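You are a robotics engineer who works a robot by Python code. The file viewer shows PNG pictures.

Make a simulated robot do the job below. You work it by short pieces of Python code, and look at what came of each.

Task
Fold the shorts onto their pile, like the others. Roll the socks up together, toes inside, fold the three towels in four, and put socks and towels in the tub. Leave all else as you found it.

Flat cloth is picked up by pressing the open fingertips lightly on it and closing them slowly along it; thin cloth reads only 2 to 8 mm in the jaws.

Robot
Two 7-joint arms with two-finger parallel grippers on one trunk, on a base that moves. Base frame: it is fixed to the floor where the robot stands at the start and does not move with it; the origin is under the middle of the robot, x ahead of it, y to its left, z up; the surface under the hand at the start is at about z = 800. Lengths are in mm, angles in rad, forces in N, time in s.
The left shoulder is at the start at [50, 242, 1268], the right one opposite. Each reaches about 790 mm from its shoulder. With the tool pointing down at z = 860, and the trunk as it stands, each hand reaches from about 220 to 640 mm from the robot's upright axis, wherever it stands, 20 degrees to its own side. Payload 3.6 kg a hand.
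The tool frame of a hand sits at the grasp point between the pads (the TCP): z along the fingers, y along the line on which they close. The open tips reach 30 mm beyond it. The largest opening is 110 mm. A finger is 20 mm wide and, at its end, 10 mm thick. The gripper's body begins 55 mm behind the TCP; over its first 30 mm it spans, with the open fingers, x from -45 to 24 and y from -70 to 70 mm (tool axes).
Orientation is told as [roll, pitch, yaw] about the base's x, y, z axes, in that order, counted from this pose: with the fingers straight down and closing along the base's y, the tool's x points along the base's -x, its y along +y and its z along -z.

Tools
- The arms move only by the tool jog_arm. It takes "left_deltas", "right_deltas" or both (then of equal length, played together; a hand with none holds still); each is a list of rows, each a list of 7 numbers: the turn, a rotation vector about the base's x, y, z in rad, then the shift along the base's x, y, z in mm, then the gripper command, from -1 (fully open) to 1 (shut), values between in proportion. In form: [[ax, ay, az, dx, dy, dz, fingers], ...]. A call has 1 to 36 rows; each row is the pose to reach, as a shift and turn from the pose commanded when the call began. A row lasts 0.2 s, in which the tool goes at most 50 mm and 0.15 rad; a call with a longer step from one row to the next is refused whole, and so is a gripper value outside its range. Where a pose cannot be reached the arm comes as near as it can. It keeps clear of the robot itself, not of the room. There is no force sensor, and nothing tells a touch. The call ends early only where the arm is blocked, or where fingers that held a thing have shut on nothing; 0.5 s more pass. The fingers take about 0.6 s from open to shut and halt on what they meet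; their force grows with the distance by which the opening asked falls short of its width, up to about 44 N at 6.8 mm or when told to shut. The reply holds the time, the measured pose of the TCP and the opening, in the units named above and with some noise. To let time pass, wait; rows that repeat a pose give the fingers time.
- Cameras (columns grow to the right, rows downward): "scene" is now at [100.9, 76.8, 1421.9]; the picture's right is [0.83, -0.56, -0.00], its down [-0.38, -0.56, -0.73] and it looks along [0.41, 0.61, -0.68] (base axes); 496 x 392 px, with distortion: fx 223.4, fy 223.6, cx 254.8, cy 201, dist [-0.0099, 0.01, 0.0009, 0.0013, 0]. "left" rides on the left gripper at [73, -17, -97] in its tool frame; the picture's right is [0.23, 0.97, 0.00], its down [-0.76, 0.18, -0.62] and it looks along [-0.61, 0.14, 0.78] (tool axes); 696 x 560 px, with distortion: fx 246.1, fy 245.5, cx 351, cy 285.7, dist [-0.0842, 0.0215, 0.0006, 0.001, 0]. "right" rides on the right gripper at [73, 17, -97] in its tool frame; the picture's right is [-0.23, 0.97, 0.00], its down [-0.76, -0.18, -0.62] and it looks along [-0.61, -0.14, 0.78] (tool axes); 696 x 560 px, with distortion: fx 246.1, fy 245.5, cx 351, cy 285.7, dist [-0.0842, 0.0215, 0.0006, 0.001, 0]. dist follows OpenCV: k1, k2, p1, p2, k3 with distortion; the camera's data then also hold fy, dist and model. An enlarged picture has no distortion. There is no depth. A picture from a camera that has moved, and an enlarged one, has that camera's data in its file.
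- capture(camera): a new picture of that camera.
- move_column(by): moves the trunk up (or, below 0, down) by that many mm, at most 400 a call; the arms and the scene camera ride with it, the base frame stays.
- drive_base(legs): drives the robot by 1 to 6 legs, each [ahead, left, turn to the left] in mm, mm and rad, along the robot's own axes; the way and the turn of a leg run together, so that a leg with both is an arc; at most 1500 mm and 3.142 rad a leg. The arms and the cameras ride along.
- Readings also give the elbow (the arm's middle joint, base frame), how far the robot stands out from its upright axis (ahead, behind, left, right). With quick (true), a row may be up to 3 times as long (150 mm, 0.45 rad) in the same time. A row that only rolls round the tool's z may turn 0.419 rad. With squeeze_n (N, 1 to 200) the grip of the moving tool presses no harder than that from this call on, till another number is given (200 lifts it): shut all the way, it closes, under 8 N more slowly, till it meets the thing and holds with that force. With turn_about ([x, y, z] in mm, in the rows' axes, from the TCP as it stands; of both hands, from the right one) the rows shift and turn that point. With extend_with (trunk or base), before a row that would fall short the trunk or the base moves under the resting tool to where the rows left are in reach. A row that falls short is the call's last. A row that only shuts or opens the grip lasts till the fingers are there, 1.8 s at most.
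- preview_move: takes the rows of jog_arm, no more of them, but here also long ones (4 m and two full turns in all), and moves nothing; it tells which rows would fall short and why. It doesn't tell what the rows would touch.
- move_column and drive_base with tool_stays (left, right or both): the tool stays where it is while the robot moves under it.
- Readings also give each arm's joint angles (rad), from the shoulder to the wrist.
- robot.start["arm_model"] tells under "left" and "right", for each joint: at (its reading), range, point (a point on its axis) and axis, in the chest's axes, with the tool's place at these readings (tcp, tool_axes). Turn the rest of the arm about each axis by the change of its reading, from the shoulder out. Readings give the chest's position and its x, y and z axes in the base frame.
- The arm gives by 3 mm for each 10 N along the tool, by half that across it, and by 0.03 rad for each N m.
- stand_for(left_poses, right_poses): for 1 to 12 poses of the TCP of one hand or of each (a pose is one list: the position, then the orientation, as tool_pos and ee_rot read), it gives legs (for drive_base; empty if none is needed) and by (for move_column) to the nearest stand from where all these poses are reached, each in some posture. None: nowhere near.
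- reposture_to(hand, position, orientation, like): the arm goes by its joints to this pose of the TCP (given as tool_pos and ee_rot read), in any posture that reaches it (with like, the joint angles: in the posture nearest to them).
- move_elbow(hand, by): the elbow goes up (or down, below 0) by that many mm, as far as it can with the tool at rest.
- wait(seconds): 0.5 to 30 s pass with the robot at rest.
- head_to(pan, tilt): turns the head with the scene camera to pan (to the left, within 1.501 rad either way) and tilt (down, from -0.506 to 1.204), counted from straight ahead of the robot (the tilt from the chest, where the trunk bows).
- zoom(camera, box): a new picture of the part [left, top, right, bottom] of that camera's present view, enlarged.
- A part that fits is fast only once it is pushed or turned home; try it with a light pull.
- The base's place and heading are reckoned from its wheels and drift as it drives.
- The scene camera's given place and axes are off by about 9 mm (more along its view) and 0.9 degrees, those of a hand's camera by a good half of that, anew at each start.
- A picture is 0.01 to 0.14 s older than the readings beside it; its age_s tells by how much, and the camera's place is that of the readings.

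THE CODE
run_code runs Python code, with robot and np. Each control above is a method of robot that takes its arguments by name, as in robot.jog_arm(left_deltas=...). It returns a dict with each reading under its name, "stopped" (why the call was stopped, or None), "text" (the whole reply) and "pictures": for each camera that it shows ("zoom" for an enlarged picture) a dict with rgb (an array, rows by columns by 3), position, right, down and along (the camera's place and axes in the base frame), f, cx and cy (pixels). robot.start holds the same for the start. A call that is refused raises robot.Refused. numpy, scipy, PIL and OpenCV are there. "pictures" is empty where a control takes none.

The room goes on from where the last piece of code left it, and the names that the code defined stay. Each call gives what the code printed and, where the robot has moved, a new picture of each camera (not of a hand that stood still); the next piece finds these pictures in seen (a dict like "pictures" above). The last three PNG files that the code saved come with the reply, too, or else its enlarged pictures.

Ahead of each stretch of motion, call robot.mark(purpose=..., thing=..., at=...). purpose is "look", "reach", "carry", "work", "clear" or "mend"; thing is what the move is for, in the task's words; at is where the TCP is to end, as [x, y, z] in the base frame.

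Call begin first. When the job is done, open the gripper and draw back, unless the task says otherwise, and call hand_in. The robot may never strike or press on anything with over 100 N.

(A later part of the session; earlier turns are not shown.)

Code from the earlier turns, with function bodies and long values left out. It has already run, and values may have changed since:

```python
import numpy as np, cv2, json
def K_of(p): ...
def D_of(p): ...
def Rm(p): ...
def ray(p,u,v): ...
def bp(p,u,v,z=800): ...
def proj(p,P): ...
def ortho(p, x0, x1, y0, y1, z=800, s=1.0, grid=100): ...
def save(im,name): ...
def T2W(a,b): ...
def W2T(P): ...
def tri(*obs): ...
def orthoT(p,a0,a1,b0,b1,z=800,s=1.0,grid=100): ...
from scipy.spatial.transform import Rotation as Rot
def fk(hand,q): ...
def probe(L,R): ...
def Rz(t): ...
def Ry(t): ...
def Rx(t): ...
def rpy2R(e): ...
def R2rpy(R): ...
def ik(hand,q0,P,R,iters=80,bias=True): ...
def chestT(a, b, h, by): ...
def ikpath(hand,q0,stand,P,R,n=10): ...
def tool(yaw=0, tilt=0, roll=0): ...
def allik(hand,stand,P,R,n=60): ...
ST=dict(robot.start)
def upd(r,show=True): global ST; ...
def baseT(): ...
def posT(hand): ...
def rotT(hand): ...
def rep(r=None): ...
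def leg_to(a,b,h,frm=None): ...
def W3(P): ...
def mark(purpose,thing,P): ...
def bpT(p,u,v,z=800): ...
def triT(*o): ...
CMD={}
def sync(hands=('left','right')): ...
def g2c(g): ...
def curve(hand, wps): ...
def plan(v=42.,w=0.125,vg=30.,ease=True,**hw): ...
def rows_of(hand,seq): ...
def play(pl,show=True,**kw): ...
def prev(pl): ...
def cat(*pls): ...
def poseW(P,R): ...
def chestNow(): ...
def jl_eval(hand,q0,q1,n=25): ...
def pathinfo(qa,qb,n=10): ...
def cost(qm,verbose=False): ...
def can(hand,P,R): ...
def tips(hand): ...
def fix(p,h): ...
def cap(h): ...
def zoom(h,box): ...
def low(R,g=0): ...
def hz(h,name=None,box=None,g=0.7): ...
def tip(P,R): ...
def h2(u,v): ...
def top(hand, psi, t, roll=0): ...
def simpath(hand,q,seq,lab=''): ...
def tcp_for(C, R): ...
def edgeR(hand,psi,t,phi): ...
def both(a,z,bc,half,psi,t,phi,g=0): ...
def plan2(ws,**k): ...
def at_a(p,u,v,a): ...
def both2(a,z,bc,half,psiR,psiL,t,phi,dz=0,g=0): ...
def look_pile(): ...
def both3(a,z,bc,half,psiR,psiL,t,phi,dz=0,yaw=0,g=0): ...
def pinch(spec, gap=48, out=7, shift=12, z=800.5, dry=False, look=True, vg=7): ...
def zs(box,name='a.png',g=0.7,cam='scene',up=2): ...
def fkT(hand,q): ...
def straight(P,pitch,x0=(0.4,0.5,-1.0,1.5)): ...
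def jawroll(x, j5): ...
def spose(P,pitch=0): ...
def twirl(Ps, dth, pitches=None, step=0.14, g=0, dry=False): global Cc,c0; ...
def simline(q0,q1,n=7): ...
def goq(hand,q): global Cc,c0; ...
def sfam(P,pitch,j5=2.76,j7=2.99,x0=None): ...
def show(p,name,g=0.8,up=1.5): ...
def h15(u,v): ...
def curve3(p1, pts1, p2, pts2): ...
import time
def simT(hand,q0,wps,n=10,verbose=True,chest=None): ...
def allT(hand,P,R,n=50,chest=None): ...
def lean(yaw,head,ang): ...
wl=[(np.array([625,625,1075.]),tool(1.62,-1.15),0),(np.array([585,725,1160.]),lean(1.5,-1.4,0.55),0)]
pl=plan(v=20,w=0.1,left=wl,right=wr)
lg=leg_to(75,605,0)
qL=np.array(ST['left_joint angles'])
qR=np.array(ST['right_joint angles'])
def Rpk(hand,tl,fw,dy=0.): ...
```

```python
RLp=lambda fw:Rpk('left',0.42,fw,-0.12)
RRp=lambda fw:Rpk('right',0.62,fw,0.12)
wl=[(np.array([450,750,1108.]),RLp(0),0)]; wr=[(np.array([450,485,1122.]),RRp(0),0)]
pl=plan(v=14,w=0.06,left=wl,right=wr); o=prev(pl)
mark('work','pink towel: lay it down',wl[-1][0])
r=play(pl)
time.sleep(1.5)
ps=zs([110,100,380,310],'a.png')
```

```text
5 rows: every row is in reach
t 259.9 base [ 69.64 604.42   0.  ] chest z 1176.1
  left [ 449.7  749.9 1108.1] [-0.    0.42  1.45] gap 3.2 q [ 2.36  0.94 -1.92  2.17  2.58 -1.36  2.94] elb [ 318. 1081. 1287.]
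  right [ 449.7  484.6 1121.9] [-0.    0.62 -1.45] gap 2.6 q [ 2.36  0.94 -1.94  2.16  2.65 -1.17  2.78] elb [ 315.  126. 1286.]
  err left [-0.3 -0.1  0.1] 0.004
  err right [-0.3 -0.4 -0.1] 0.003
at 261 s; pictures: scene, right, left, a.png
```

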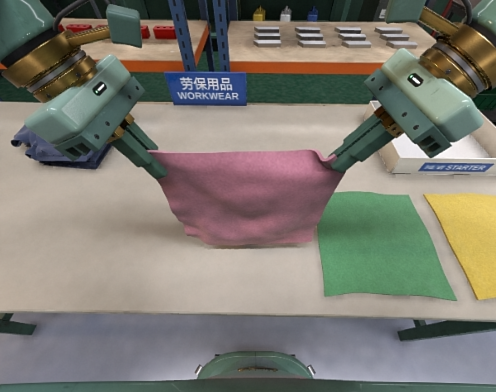

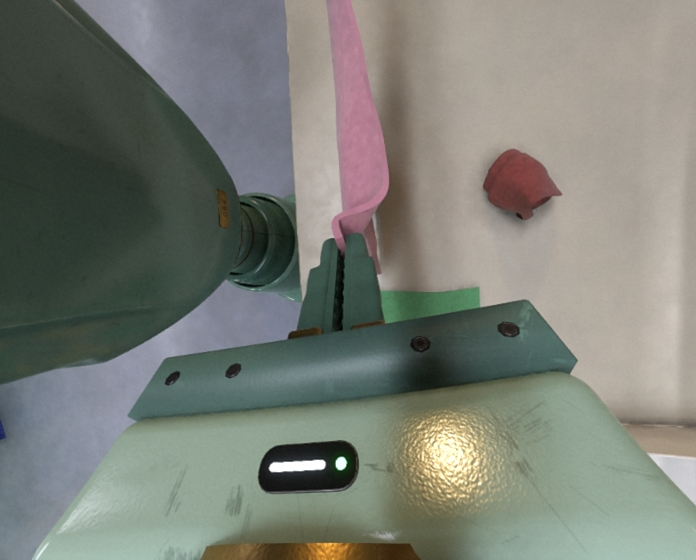

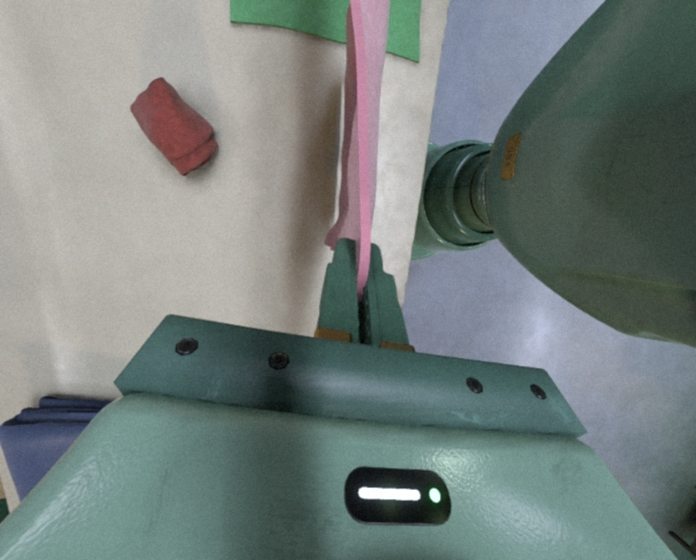

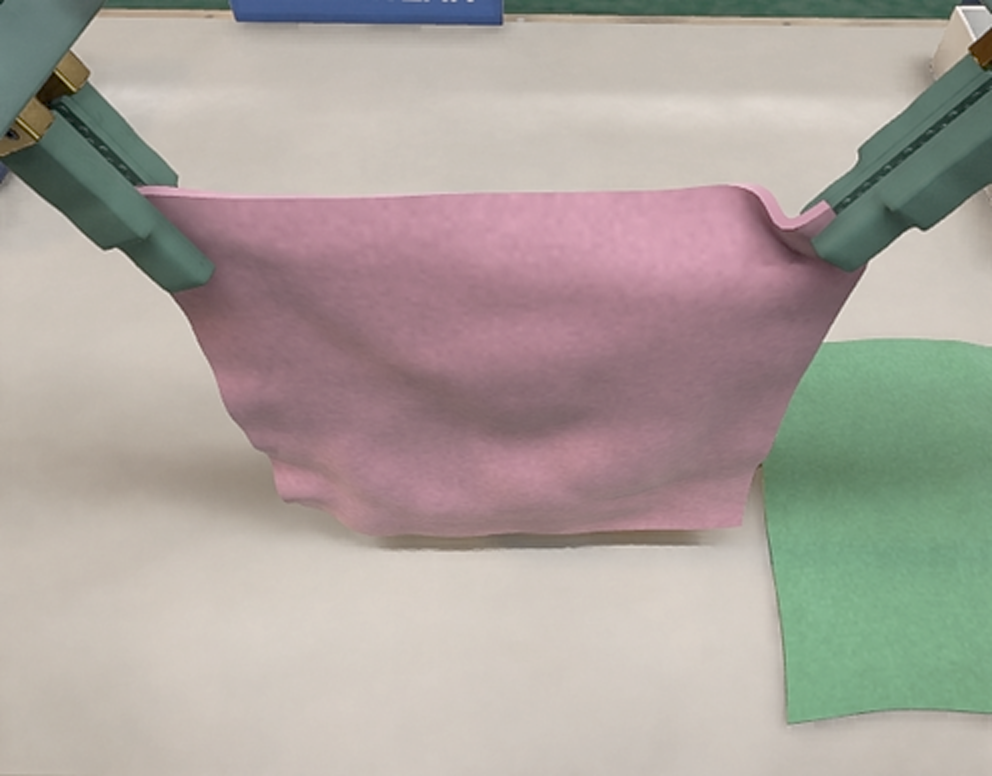

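```python
ps=zs([170,200,330,270],'a.png')
pl_=hz('left','b.png',[280,0,440,280])
pr_=hz('right','c.png',[290,100,430,310])
```

```text
at 262 s; pictures: a.png, b.png, c.png
```

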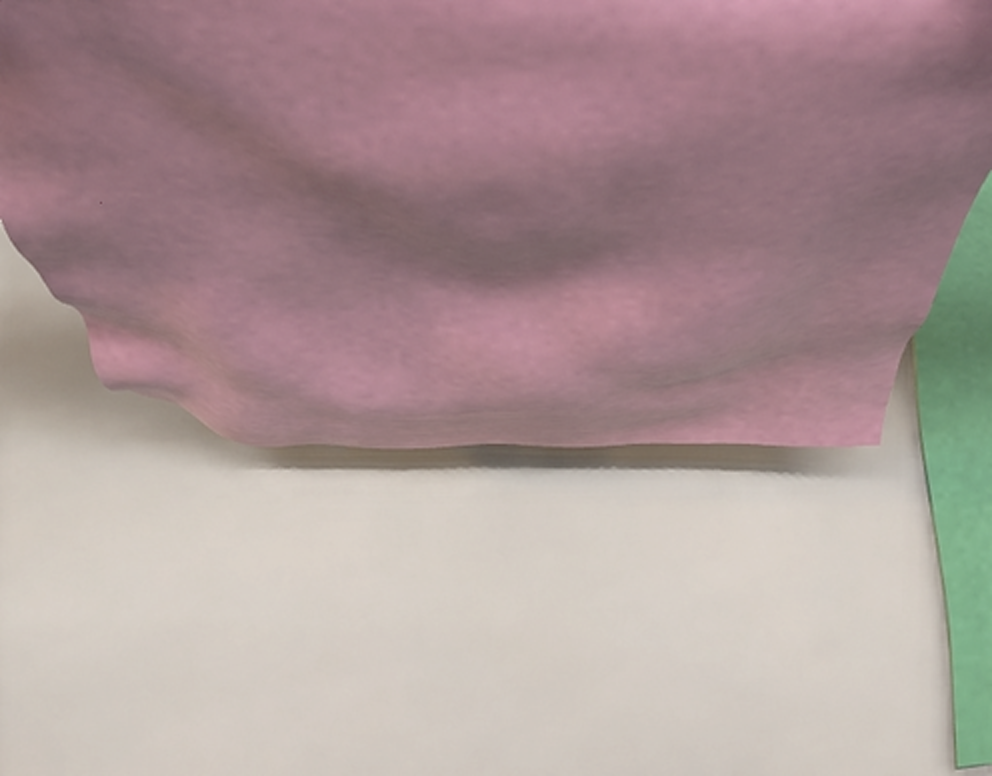

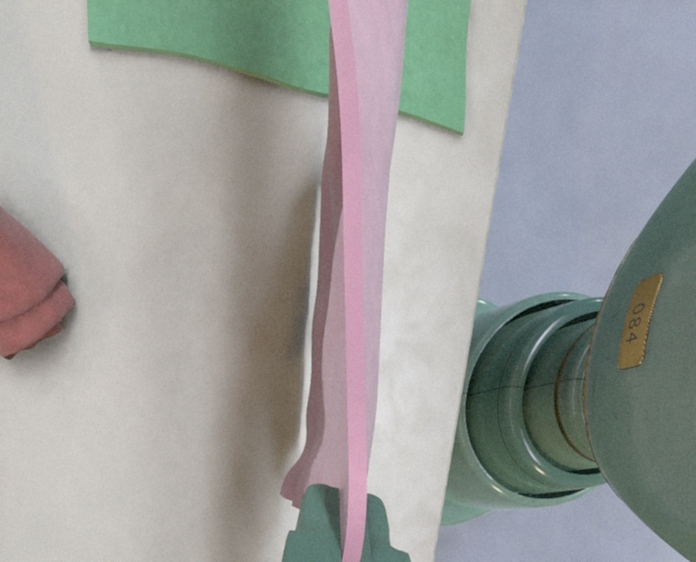

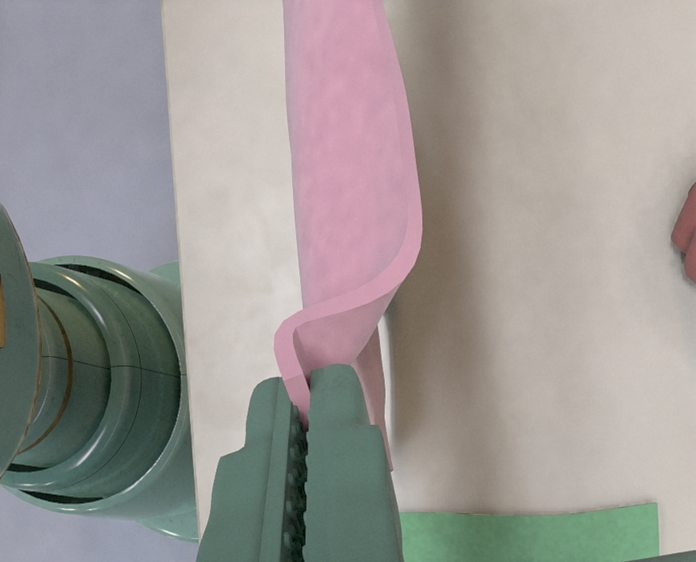

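```python
print('BR',triT((ps,*h2(880,443)),(pr_,393,468)))
print('BL',triT((ps,*h2(103,386)),(pl_,282,495)))
qL=np.array(ST['left_joint angles']); qR=np.array(ST['right_joint angles'])
def pk(a,z,fw,bl=750,br=485,dz=14,g=0,da=0):
    return (np.array([a,bl,z],float),RLp(fw),g),(np.array([a+da,br,z+dz],float),RRp(fw),g)
ws=[pk(590,1104,0),pk(560,1075,0.05),pk(490,1005,0.15),pk(420,935,0.15)]
ws2=[pk(500,915,-0.15),pk(590,845,-0.45)]
simT('left',qL,[w[0][:2] for w in ws+ws2]); simT('right',qR,[w[1][:2] for w in ws+ws2])
pl=plan(v=20,w=0.06,left=[w[0] for w in ws+ws2],right=[w[1] for w in ws+ws2]); o=prev(pl)
```

```text
BR (array([455.2, 476.7, 829.2]), array([6.4, 6.4]))
BL (array([465.9, 755.3, 852.9]), array([3.8, 3.8]))
left [ 590.  750. 1104.] q [ 2.13  0.69 -1.84  1.57  2.66 -1.55  2.7 ] err 0.3 elb [ 386. 1022. 1268.] wr [ 599.  827. 1277.]
left [ 560.  750. 1075.] q [ 2.1   0.79 -1.83  1.78  2.49 -1.41  2.75] err 0.1 elb [ 372. 1046. 1254.] wr [ 561.  827. 1249.]
left [ 490.  750. 1005.] q [ 2.15  0.91 -2.05  2.18  2.07 -1.05  2.85] err 0.2 elb [ 343. 1076. 1247.] wr [ 473.  827. 1178.]
left [420. 750. 935.] q [ 2.32  0.8  -2.53  2.4   1.6  -0.59  2.96] err 18.6 elb [ 350. 1056. 1282.] wr [ 410.  831. 1110.]
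left [500. 750. 915.] q [ 1.92  0.77 -2.11  1.88  2.33 -1.06  2.6 ] err 0.3 elb [ 385. 1044. 1203.] wr [ 535.  827. 1085.]
left [590. 750. 845.] q [ 1.47  0.43 -1.71  0.97  2.67 -1.75  2.51] err 0.2 elb [ 430.  949. 1094.] wr [674. 827. 997.]
right [ 590.  485. 1118.] q [ 1.99  0.7  -1.65  1.54  2.68 -1.51  2.68] err 0.1 elb [ 391.  182. 1238.] wr [ 603.  375. 1273.]
right [ 560.  485. 1089.] q [ 1.93  0.8  -1.61  1.76  2.51 -1.38  2.71] err 0.1 elb [ 376.  158. 1219.] wr [ 566.  375. 1244.]
right [ 490.  485. 1019.] q [ 1.88  0.96 -1.75  2.15  2.12 -1.05  2.77] err 0.1 elb [ 343.  122. 1199.] wr [ 480.  375. 1174.]
right [420. 485. 949.] q [ 1.9   1.01 -2.05  2.39  1.68 -0.77  2.93] err 0.3 elb [ 330.  111. 1192.] wr [ 410.  375. 1104.]
right [500. 485. 929.] q [ 1.71  0.83 -1.85  1.87  2.37 -1.07  2.55] err 0.2 elb [ 374.  150. 1162.] wr [ 536.  375. 1080.]
right [590. 485. 859.] q [ 1.37  0.45 -1.51  0.99  2.68 -1.73  2.52] err 0.2 elb [ 419.  253. 1072.] wr [669. 375. 993.]
31 rows: left hand would fall short: row 19, 20 (row 19: joint 3, 7 at its end (1 is at the shoulder); short by 5.0 mm and 0.0 rad; another posture of the arm reaches the last pose; with extend_with the robot looks for a place from which the rows are in reach)
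at 262 s; pictures: scene
```

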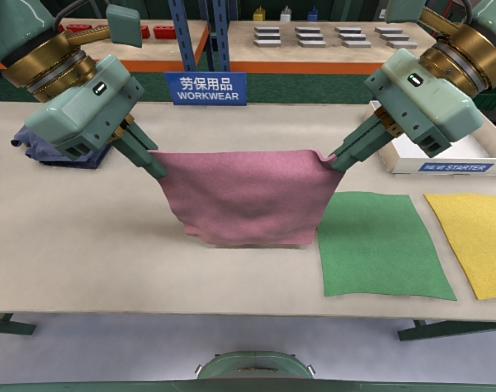

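```python
ws=[pk(585,1100,0),pk(598,1088,0),pk(572,1072,0),pk(495,1005,0),pk(428,942,0)]
pl=plan(v=18,w=0.06,left=[w[0] for w in ws],right=[w[1] for w in ws]); o=prev(pl)
if 'every row' in o['text']:
    mark('work','pink towel: lay lower half',ws[-1][0][0])
    r=play(pl)
    time.sleep(1)
    ps=zs([120,140,370,300],'a.png')
```

```text
23 rows: every row is in reach
t 266.9 base [ 69.64 604.42   0.  ] chest z 1177.8
  left [427.7 749.7 942.2] [-0.    0.42  1.45] gap 3.2 q [ 2.    0.95 -2.11  2.3   1.92 -0.98  2.95] elb [ 344. 1084. 1215.]
  right [427.4 485.5 955.7] [-0.    0.62 -1.45] gap 2.6 q [ 2.03  0.93 -2.16  2.28  2.04 -0.74  2.72] elb [ 343.  127. 1221.]
  err left [-0.3 -0.3  0.2] 0.006
  err right [-0.6  0.5 -0.3] 0.002
at 267 s; pictures: scene, right, left, a.png
```

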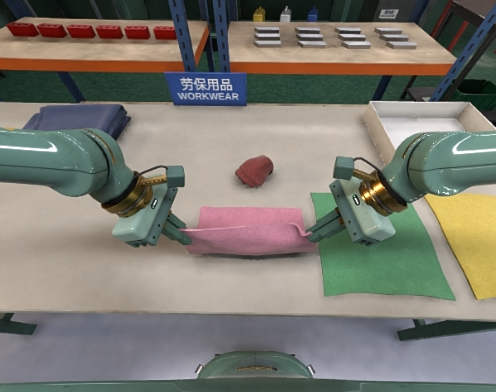

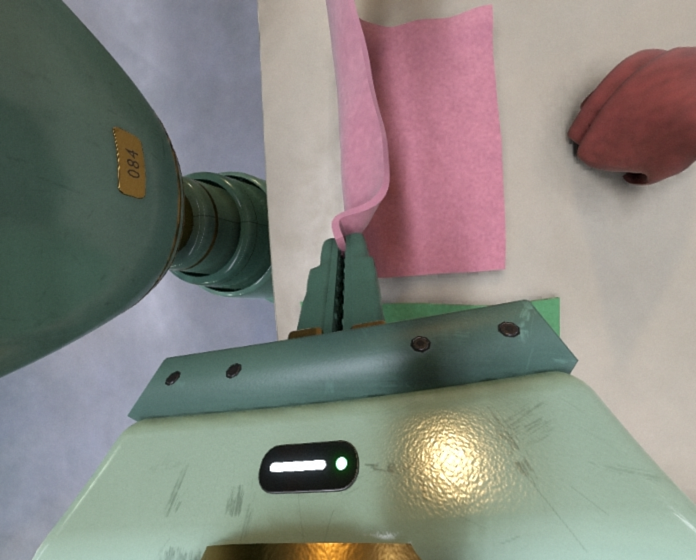

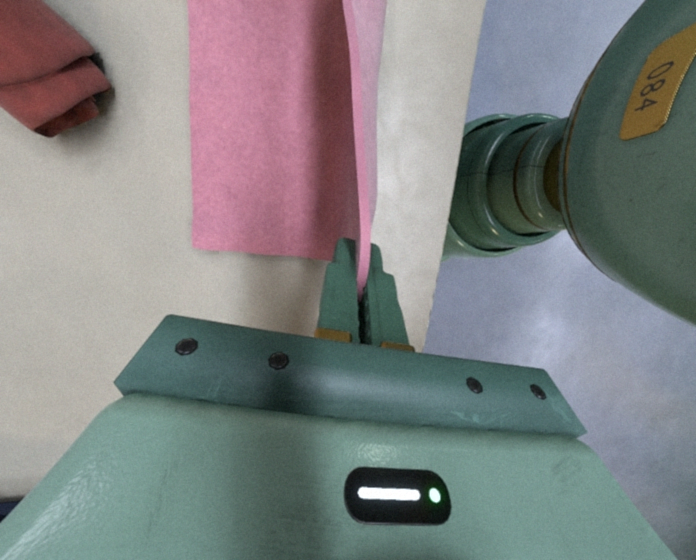

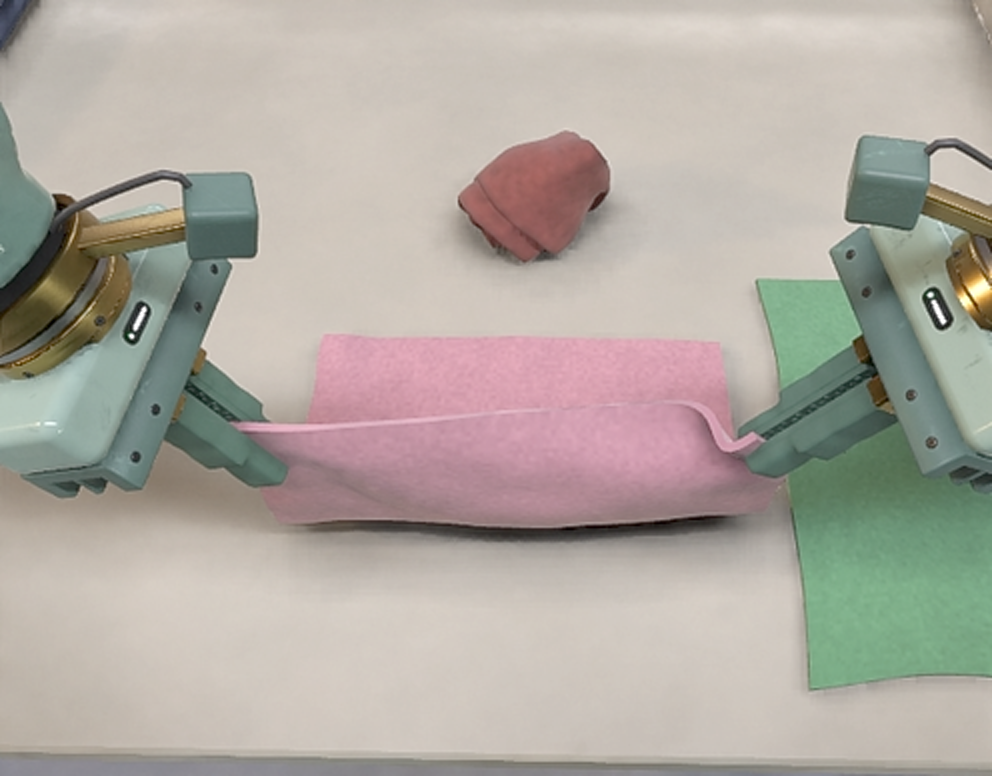

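```python
cl=cap('left'); cr=cap('right')
print('FR',bpT(cr,506,269,803),bpT(ps,*h2(720,343),803))
print('FL',bpT(cl,192,248,803),bpT(cr,492,5,803),bpT(ps,*h2(323,335),803))
print('side R',bpT(cr,385,277,803),'side L',bpT(cl,325,261,803))
pl_=hz('left','b.png',[300,200,420,330])
pr_=hz('right','c.png',[290,170,410,290])
print(tip(*CMD['left'][:2]) if False else [CMD[h][0]+30*CMD[h][1][:,2] for h in ('left','right')])
```

```text
FR [576.1 481.  803. ] [568.9 476.7 803. ]
FL [578.5 755.3 803. ] [578.2 760.9 803. ] [576.  751.8 803. ]
side R [447.  480.5 803. ] side L [442.3 759.5 803. ]
[array([426.52591209, 737.85632703, 914.60733179]), array([425.89950962, 502.30403456, 931.5836463 ])]
at 267 s; pictures: b.png, c.png
```

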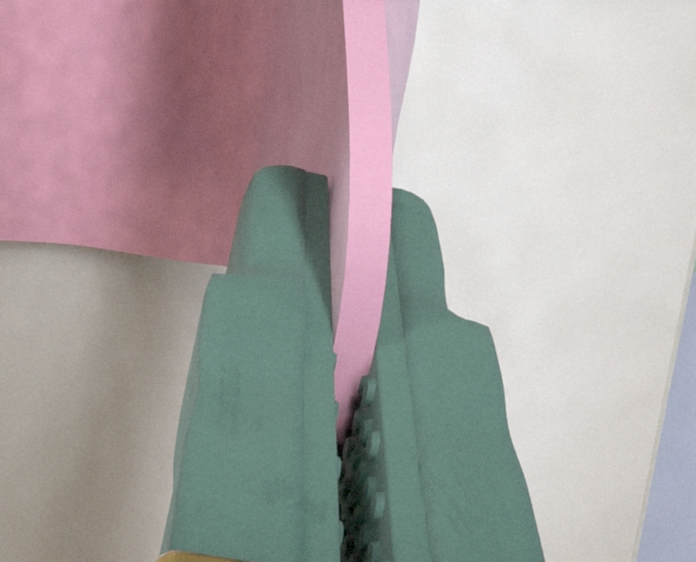

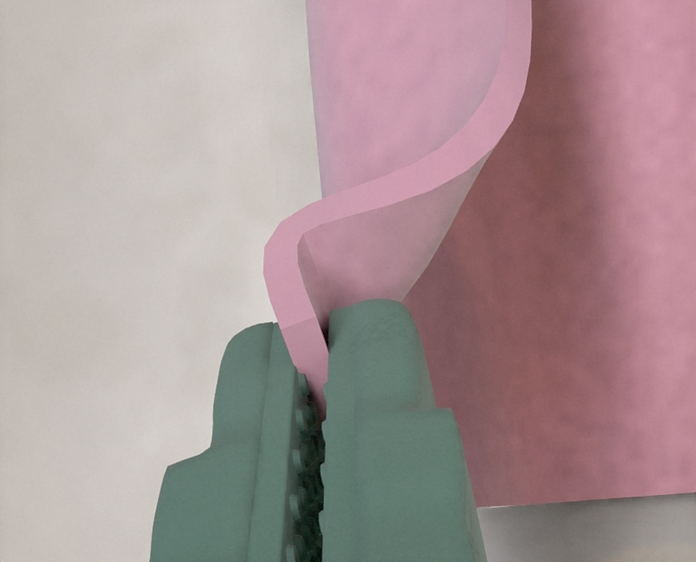

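```python
def pkt(aL,zL,aR,zR,fw,g=0,bl=738,br=501):
    RL_,RR_=RLp(fw),RRp(fw)
    return (tip(np.array([aL,bl,zL],float),RL_),RL_,g),(tip(np.array([aR,br,zR],float),RR_),RR_,g)
print(pkt(537,818,560,818,-0.5))
ws=[pkt(470,902,474,918,-0.12),pkt(511,872,524,882,-0.32),pkt(536,821,559,821,-0.52)]
pl=plan(v=16,w=0.06,left=[w[0] for w in ws],right=[w[1] for w in ws]); o=prev(pl)
if 'every row' in o['text']:
    mark('work','pink towel: first fold',ws[-1][0][0])
    r=play(pl)
    ps=zs([150,160,350,290],'a.png')
```

```text
((array([551.42637856, 750.14367297, 841.33261255]), array([[ 0.09893059, -0.87118761, -0.48087929],
       [-0.90643525,  0.12050277, -0.4047891 ],
       [ 0.41059453,  0.47593196, -0.77775375]]), 0), (array([573.54917725, 483.69596544, 838.4203375 ]), array([[ 0.19249453,  0.87118761, -0.45163924],
       [ 0.80794772,  0.12050277,  0.57680115],
       [ 0.5569258 , -0.47593196, -0.68067792]]), 0))
14 rows: every row is in reach
t 270.4 base [ 69.64 604.42   0.  ] chest z 1176.3
  left [551.3 750.5 844.4] [0.57 0.42 1.69] gap 3.2 q [ 1.56  0.5  -1.92  1.17  2.78 -1.6   2.49] elb [ 426.  971. 1116.]
  right [572.8 484.2 841.1] [-0.63  0.59 -1.82] gap 2.6 q [ 1.36  0.45 -1.59  0.99  2.75 -1.71  2.5 ] elb [ 417.  252. 1068.]
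  err left [0.4 0.4 0.4] 0.002
  err right [-0.2  0.6 -0. ] 0.007
at 270 s; pictures: scene, right, left, a.png
```

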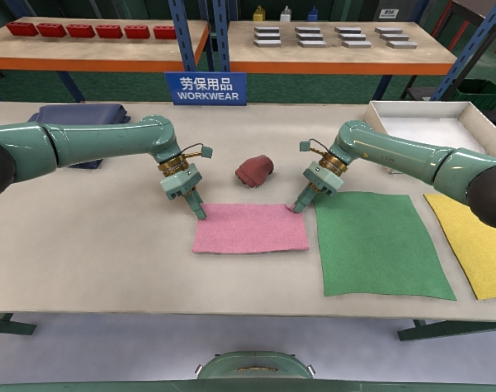

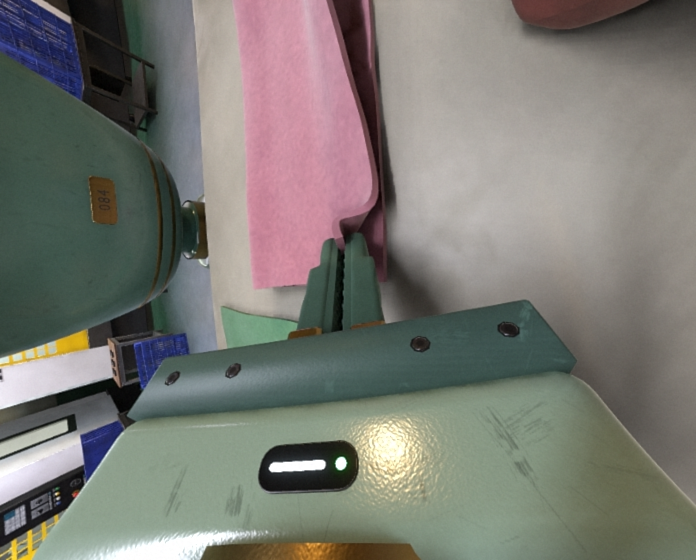

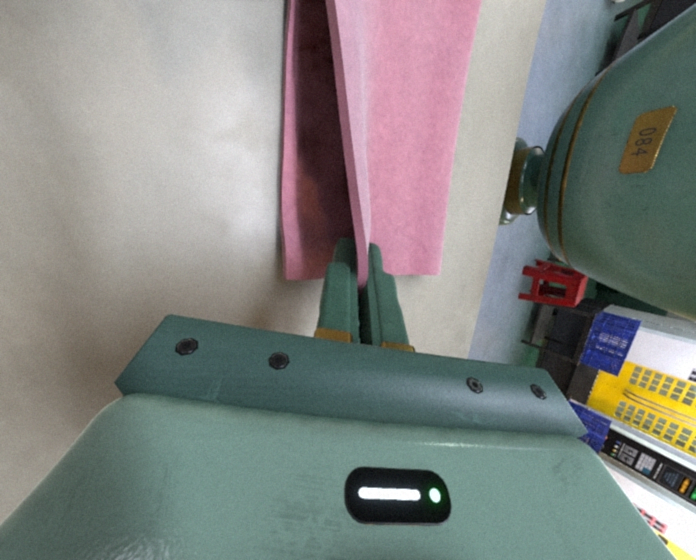

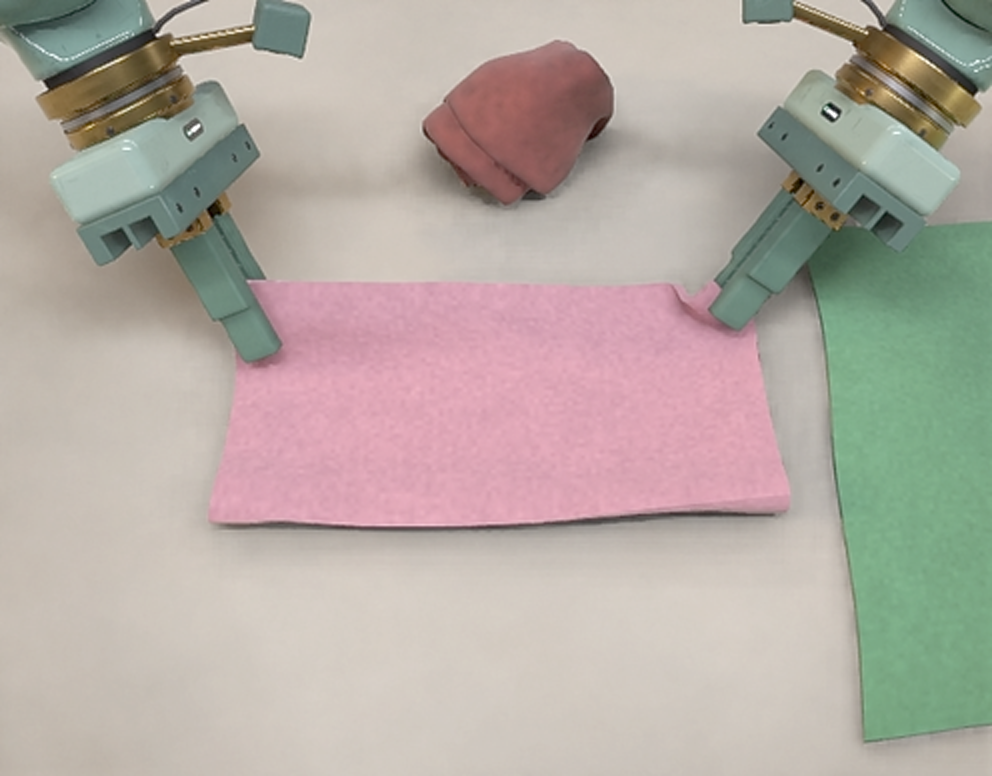

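```python
w1=pkt(539,823,561,823,-0.52,g=20)
w2=pkt(562,828,578,830,-0.52,g=24,bl=765,br=478)
RL2,RR2=RLp(-0.3),RRp(-0.3)
w3=((np.array([560,830,925.]),RL2,24),(np.array([570,450,925.]),RR2,24))
pl=cat(plan(v=10,vg=10,left=[w1[0]],right=[w1[1]]),) if False else None
pl=plan(v=22,w=0.08,vg=10,left=[w1[0],w2[0],w3[0]],right=[w1[1],w2[1],w3[1]]); o=prev(pl)
print(len(pl['left']) if isinstance(pl,dict) else type(pl))
for x in pl['left']: print(np.round(x[0]),round(x[2],1))
```

```text
10 rows: every row is in reach
10
[551. 750. 844.] 4.9
[552. 750. 845.] 13.8
[559. 754. 847.] 21.1
[572. 768. 849.] 22.8
[577. 785. 855.] 24.0
[576. 800. 867.] 24.0
[573. 811. 883.] 24.0
[569. 820. 900.] 24.0
[563. 827. 917.] 24.0
[560. 830. 925.] 24.0
at 271 s; pictures: scene
```

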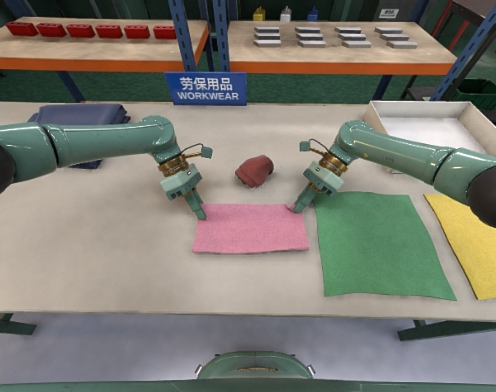

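```python
p0=plan(vg=11,left=[(CMD['left'][0],CMD['left'][1],20)],right=[(CMD['right'][0],CMD['right'][1],20)])
mark('clear','pink towel',w3[0][0])
r=play(p0,show=False)
wl=[w2[0],(np.array([560,850,900.]),RLp(-0.3),30),(np.array([500,960,980.]),lean(1.0,-1.0,0.3),48)]
wr=[w2[1],(np.array([575,462,900.]),RRp(-0.3),30),(np.array([520,520,985.]),lean(-0.7,0.8,0.35),48)]
pl=plan(v=26,w=0.1,left=wl,right=wr); o=prev(pl)
if 'every row' in o['text']:
    r=play(pl)
    ps=zs([150,160,350,290],'a.png')
```

```text
18 rows: every row is in reach
t 276.3 base [ 69.64 604.42   0.  ] chest z 1176.8
  left [500.1 960.  980.2] [-0.27  0.12  0.98] gap 49.0 q [ 1.7   1.43 -1.57  2.05  2.1  -1.5   2.04] elb [ 218. 1151. 1171.]
  right [519.7 520.8 985.2] [ 0.35 -0.03 -0.7 ] gap 49.0 q [ 1.58  0.66 -1.44  2.1   1.78 -1.66  2.64] elb [ 405.  193. 1139.]
  err left [ 0.1 -0.   0.2] 0.002
  err right [-0.3  0.8  0.2] 0.002
at 276 s; pictures: scene, right, left, a.png
```

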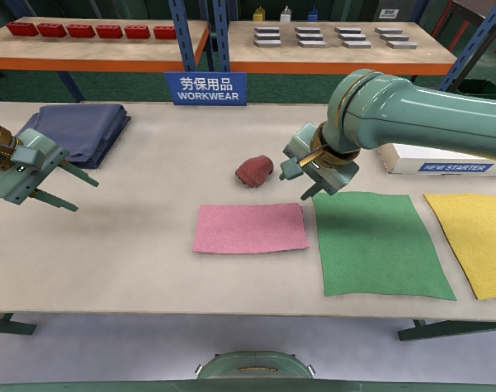

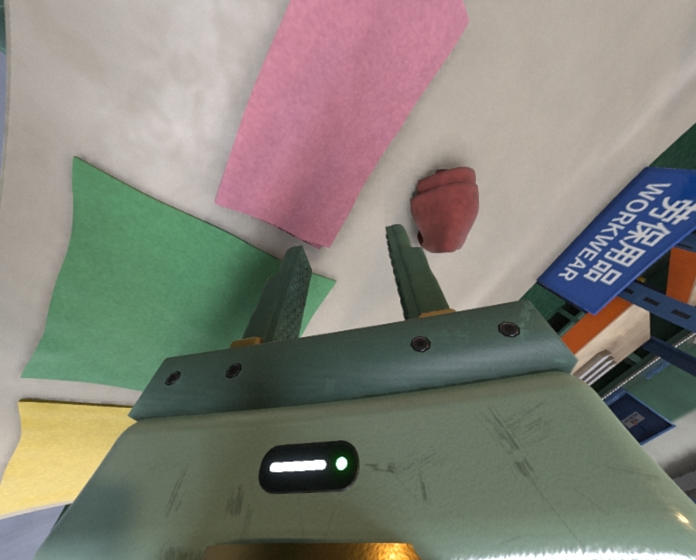

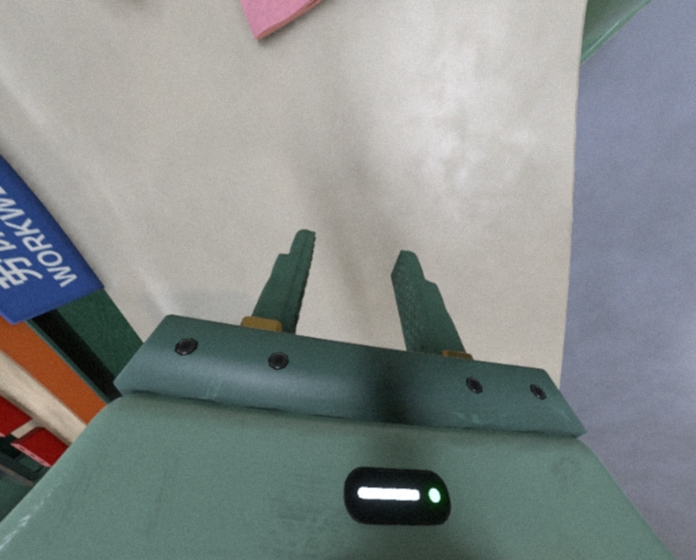

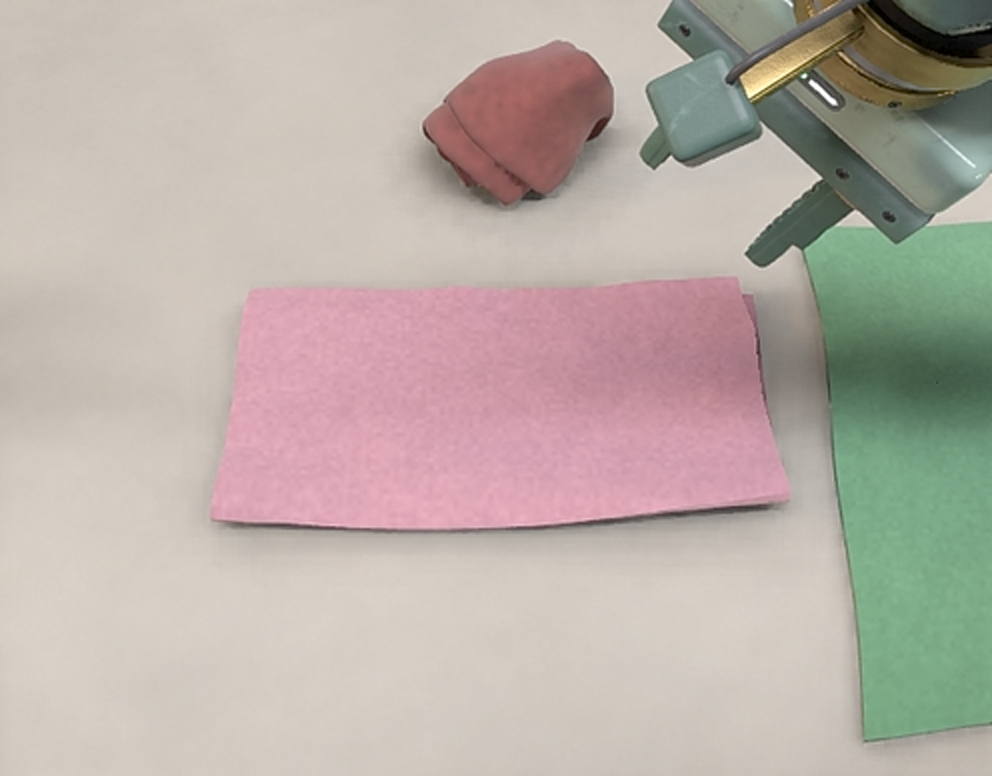

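```python
for nm,uv in (('FL',(250,289)),('NL',(212,520)),('FR',(738,278)),('FRb',(753,296)),('NR',(790,497)),('Nmid',(480,527))):
    print(nm,bpT(ps,*h2(*uv),807))
cr=cap('right')
print('right cam NR',bpT(cr,216,202,810),'FR',bpT(cr,330,247,806),'FL',bpT(cr,468,21,806))
R2=tool(0,0.22,-0.1)
Ph=tcp_for(np.array([505,738,850.]),R2); print(Ph)
pl=plan(v=36,w=0.125,right=[(np.array([505,670,950.]),lean(-0.15,0.5,0.27),48),(Ph,R2,48)]); o=prev(pl)
if 'every row' in o['text']:
    mark('reach','pink towel: left edge',Ph)
    r=play(pl)
    pr_=hz('right','b.png',[200,60,520,330])
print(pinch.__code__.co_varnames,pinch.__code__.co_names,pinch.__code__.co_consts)
```

```text
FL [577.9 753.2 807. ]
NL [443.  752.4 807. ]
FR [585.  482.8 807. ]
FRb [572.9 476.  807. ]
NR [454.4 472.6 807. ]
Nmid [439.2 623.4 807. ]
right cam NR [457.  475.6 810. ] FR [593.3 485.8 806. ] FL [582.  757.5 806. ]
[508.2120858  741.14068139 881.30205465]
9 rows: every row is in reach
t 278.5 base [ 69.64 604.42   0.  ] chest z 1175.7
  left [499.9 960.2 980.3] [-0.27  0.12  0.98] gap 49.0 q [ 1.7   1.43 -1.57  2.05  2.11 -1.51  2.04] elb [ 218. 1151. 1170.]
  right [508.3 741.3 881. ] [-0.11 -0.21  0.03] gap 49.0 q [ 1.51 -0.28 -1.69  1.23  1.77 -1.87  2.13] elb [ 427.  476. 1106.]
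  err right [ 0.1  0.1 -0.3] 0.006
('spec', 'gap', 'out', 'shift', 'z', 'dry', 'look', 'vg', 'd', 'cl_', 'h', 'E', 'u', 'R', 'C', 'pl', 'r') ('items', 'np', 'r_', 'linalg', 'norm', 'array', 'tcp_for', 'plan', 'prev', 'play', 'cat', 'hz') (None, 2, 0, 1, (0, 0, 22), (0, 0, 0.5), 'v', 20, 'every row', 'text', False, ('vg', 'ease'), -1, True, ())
at 279 s; pictures: scene, right, b.png
```

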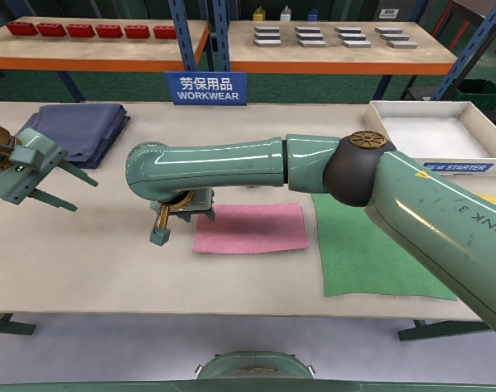

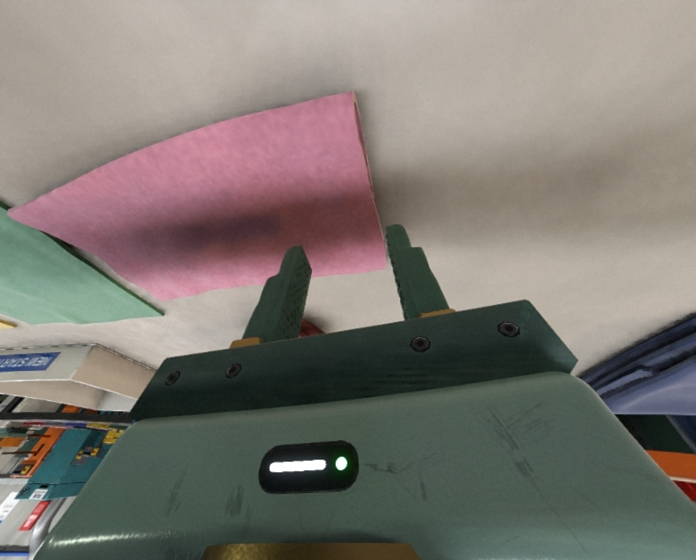

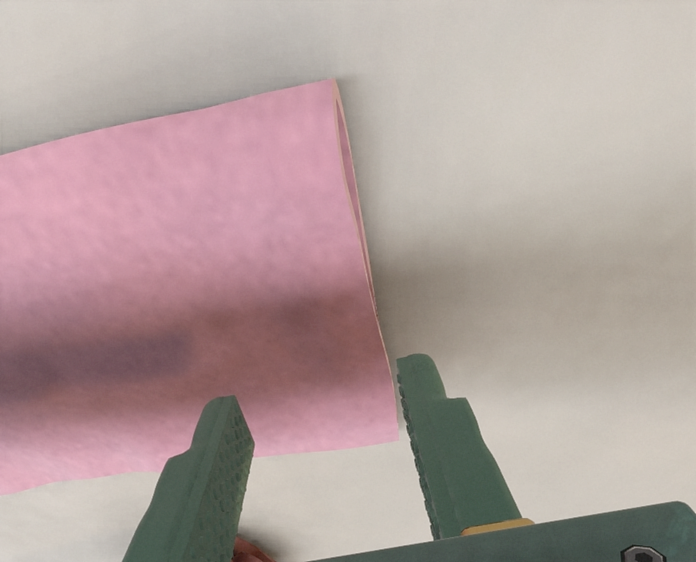

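```python
for uv,z in (((334,80),815),((341,100),802),((372,290),803),((377,315),803),((398,440),806)): print(bpT(pr_,*uv,z))
E=np.array([515,bpT(pr_,377,315,803)[1],800.])
print(E)
mark('reach','pink towel: left edge',E+[0,-12,30])
r=pinch({'right':(E[:2],np.array([0,-1.]),R2)},gap=48,out=7,shift=12,z=800.5)
```

```text
[445.3 756.2 815. ]
[452.5 756.  802. ]
[508.2 755.8 803. ]
[518.6 756.1 803. ]
[585.6 756.4 806. ]
[515.  756.1 800. ]
4 rows: every row is in reach
t 279.7 base [ 69.64 604.42   0.  ] chest z 1175.7
  left [498.8 959.6 980.8] [-0.27  0.12  0.98] gap 49.0 q [ 1.7   1.43 -1.57  2.05  2.11 -1.5   2.04] elb [ 218. 1151. 1171.]
  right [518.1 742.5 835.9] [-0.1  -0.22  0.02] gap 48.7 q [ 1.41 -0.31 -1.72  1.1   1.64 -1.77  2.02] elb [ 416.  483. 1078.]
  err right [-0.1  0.3  4.1] 0.004
t 281.5 base [ 69.67 604.51   0.  ] chest z 1175.6
  left [499.4 960.6 980.4] [-0.27  0.12  0.98] gap 49.0 q [ 1.7   1.43 -1.57  2.05  2.11 -1.51  2.04] elb [ 218. 1150. 1170.]
  right [517.8 733.  836.6] [-0.1  -0.23  0.03] gap 8.4 q [ 1.42 -0.27 -1.73  1.17  1.64 -1.78  2.05] elb [ 422.  472. 1079.]
  err right [-0.4  2.8  4.3] 0.007
at 282 s; pictures: scene, right, right_z.png
```

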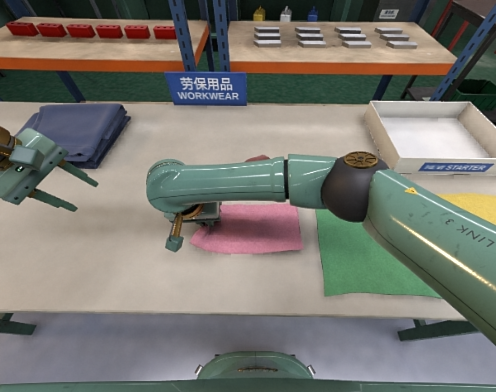

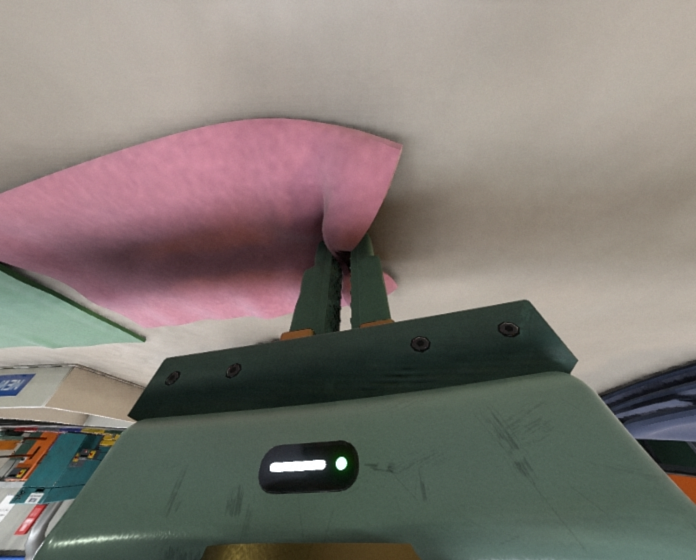

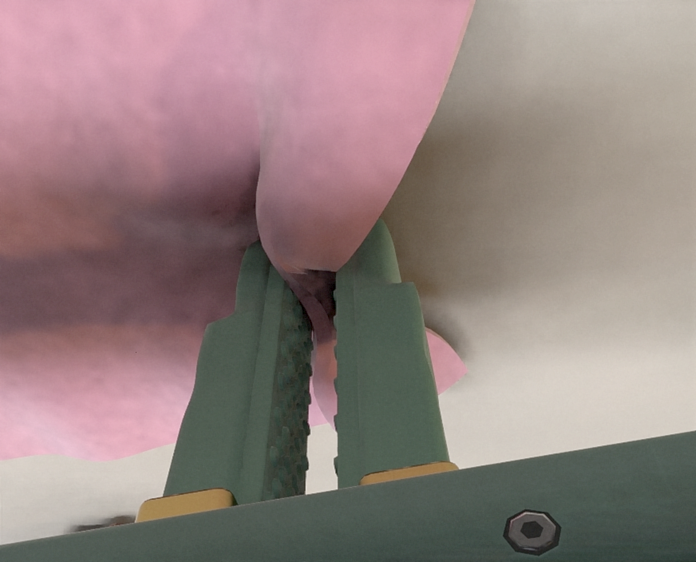

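```python
def fw2(a,b,z,roll,g=0,t=0.22,yaw=0):
    R=tool(yaw,t,roll); return (tcp_for(np.array([a,b,z],float),R),R,g)
wr=[fw2(515,724,835,-0.1),fw2(515,690,878,-0.05),fw2(515,632,898,0.05)]
pl=plan(v=18,w=0.08,right=wr); o=prev(pl)
mark('work','pink towel: second fold',wr[-1][0])
r=play(pl)
ps=zs([170,160,340,280],'a.png')
pr_=hz('right','b.png',[150,60,520,380])
pl_=cap('left'); show(pl_,'c.png')
```

```text
10 rows: every row is in reach
t 284.0 base [ 69.67 604.51   0.  ] chest z 1175.3
  left [499.8 960.4 980.2] [-0.27  0.12  0.98] gap 49.0 q [ 1.7   1.43 -1.57  2.05  2.11 -1.51  2.04] elb [ 218. 1150. 1170.]
  right [518.  630.3 929.4] [ 0.05 -0.22 -0.01] gap 7.5 q [ 1.57  0.18 -1.58  1.77  1.77 -1.84  2.17] elb [ 452.  333. 1123.]
  err right [-0.2 -0.1 -0. ] 0.006
at 284 s; pictures: scene, right, a.png, b.png, c.png
```

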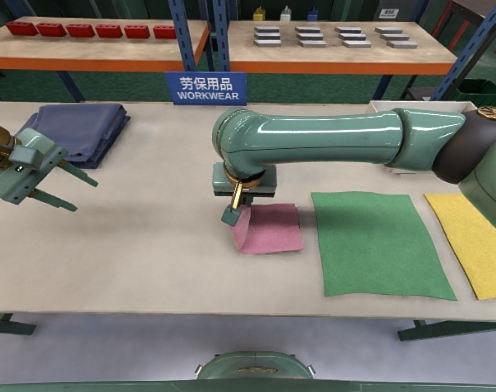

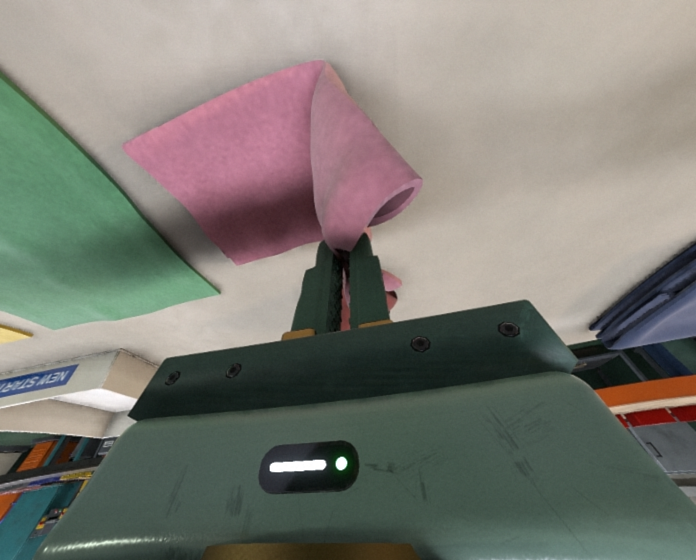

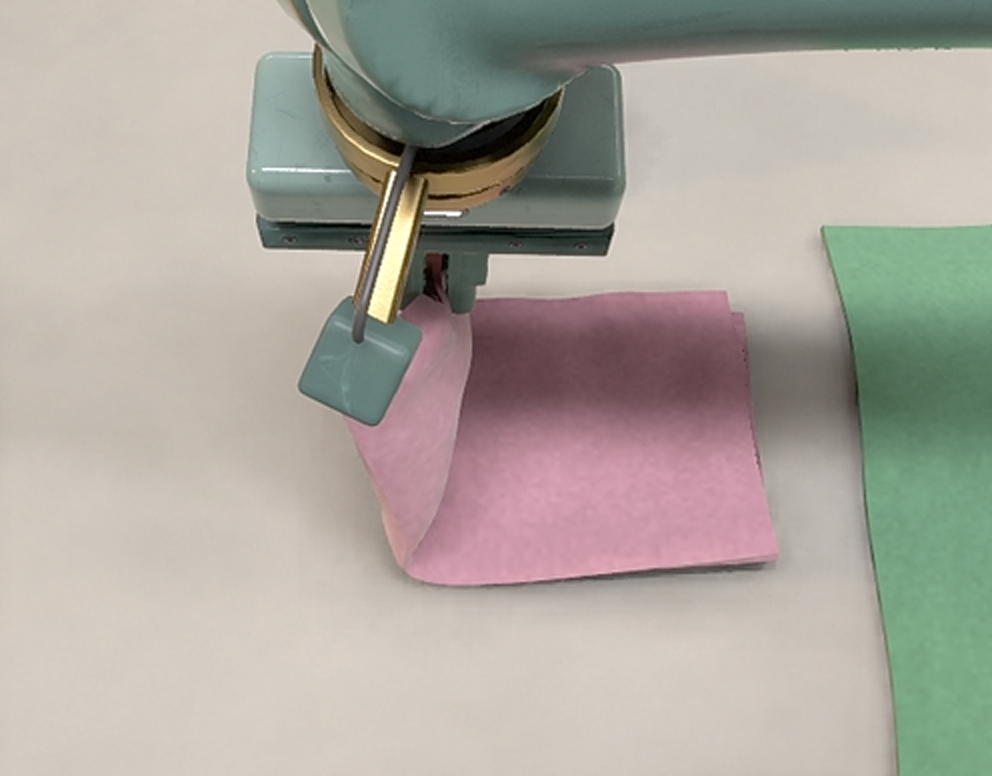

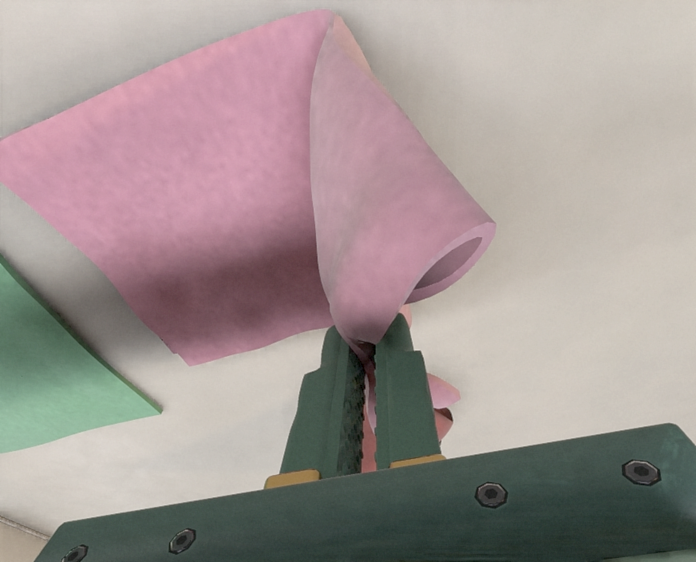

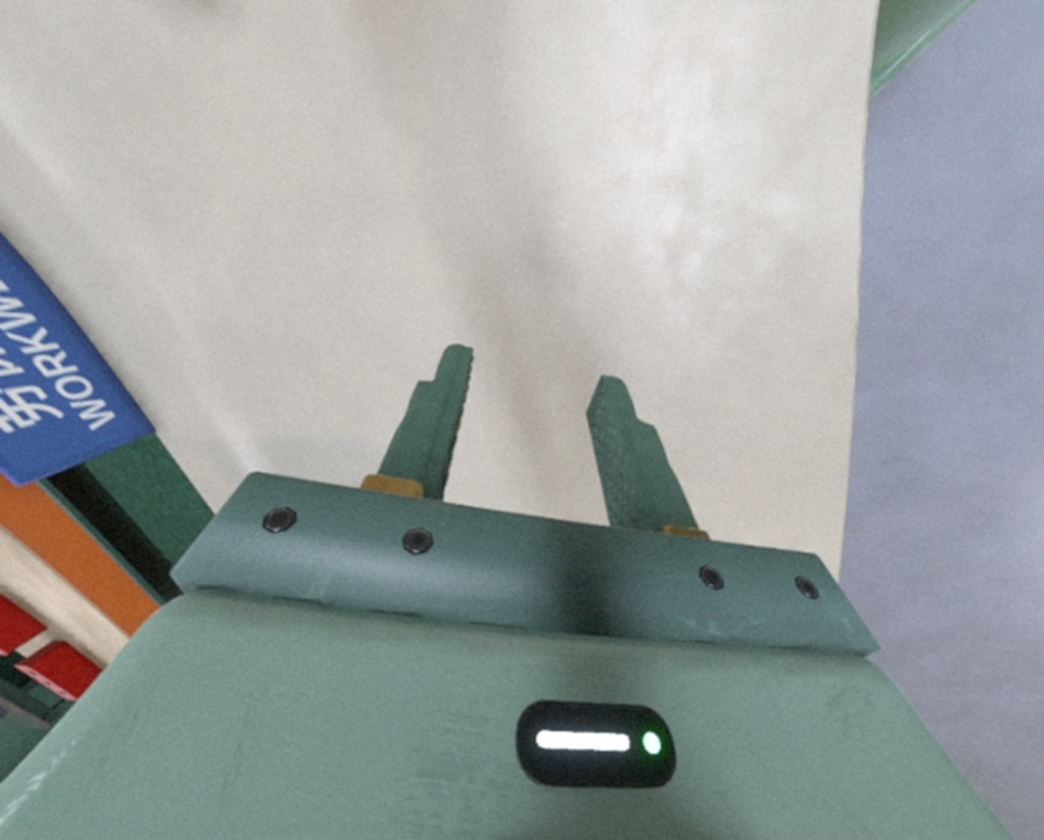

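```python
for nm,uv,z in (('NR',(776,557),810),('FRb',(744,313),803),('FR',(727,291),807)): print(nm,bpT(ps,*h2(*uv),z))
print(bpT(pr_,190,364,806),bpT(pr_,172,352,803),bpT(cap('right'),123,146,812))
wr=[fw2(515,575,882,0.15),fw2(515,540,845,0.2),fw2(515,531,820,0.15)]
pl=plan(v=18,w=0.08,right=wr); o=prev(pl)
mark('work','pink towel: second fold',wr[-1][0])
r=play(pl)
ps=zs([190,170,340,280],'a.png')
pr_=hz('right','b.png',[150,60,520,380])
```

```text
NR [448.1 489.5 810. ]
FRb [573.  487.4 803. ]
FR [582.8 494.9 807. ]
[591.  496.4 806. ] [580.  489.6 803. ] [453.2 488.8 812. ]
9 rows: every row is in reach
t 286.6 base [ 69.64 604.42   0.  ] chest z 1175.4
  left [499.6 960.  980.3] [-0.27  0.12  0.98] gap 49.0 q [ 1.7   1.43 -1.57  2.05  2.11 -1.51  2.04] elb [ 218. 1150. 1170.]
  right [517.8 525.7 851.7] [ 0.15 -0.22 -0.03] gap 7.5 q [ 1.32  0.56 -1.56  1.96  1.45 -1.59  1.92] elb [ 400.  220. 1063.]
  err right [-0.4 -0.6  0.6] 0.003
at 287 s; pictures: scene, right, a.png, b.png
```

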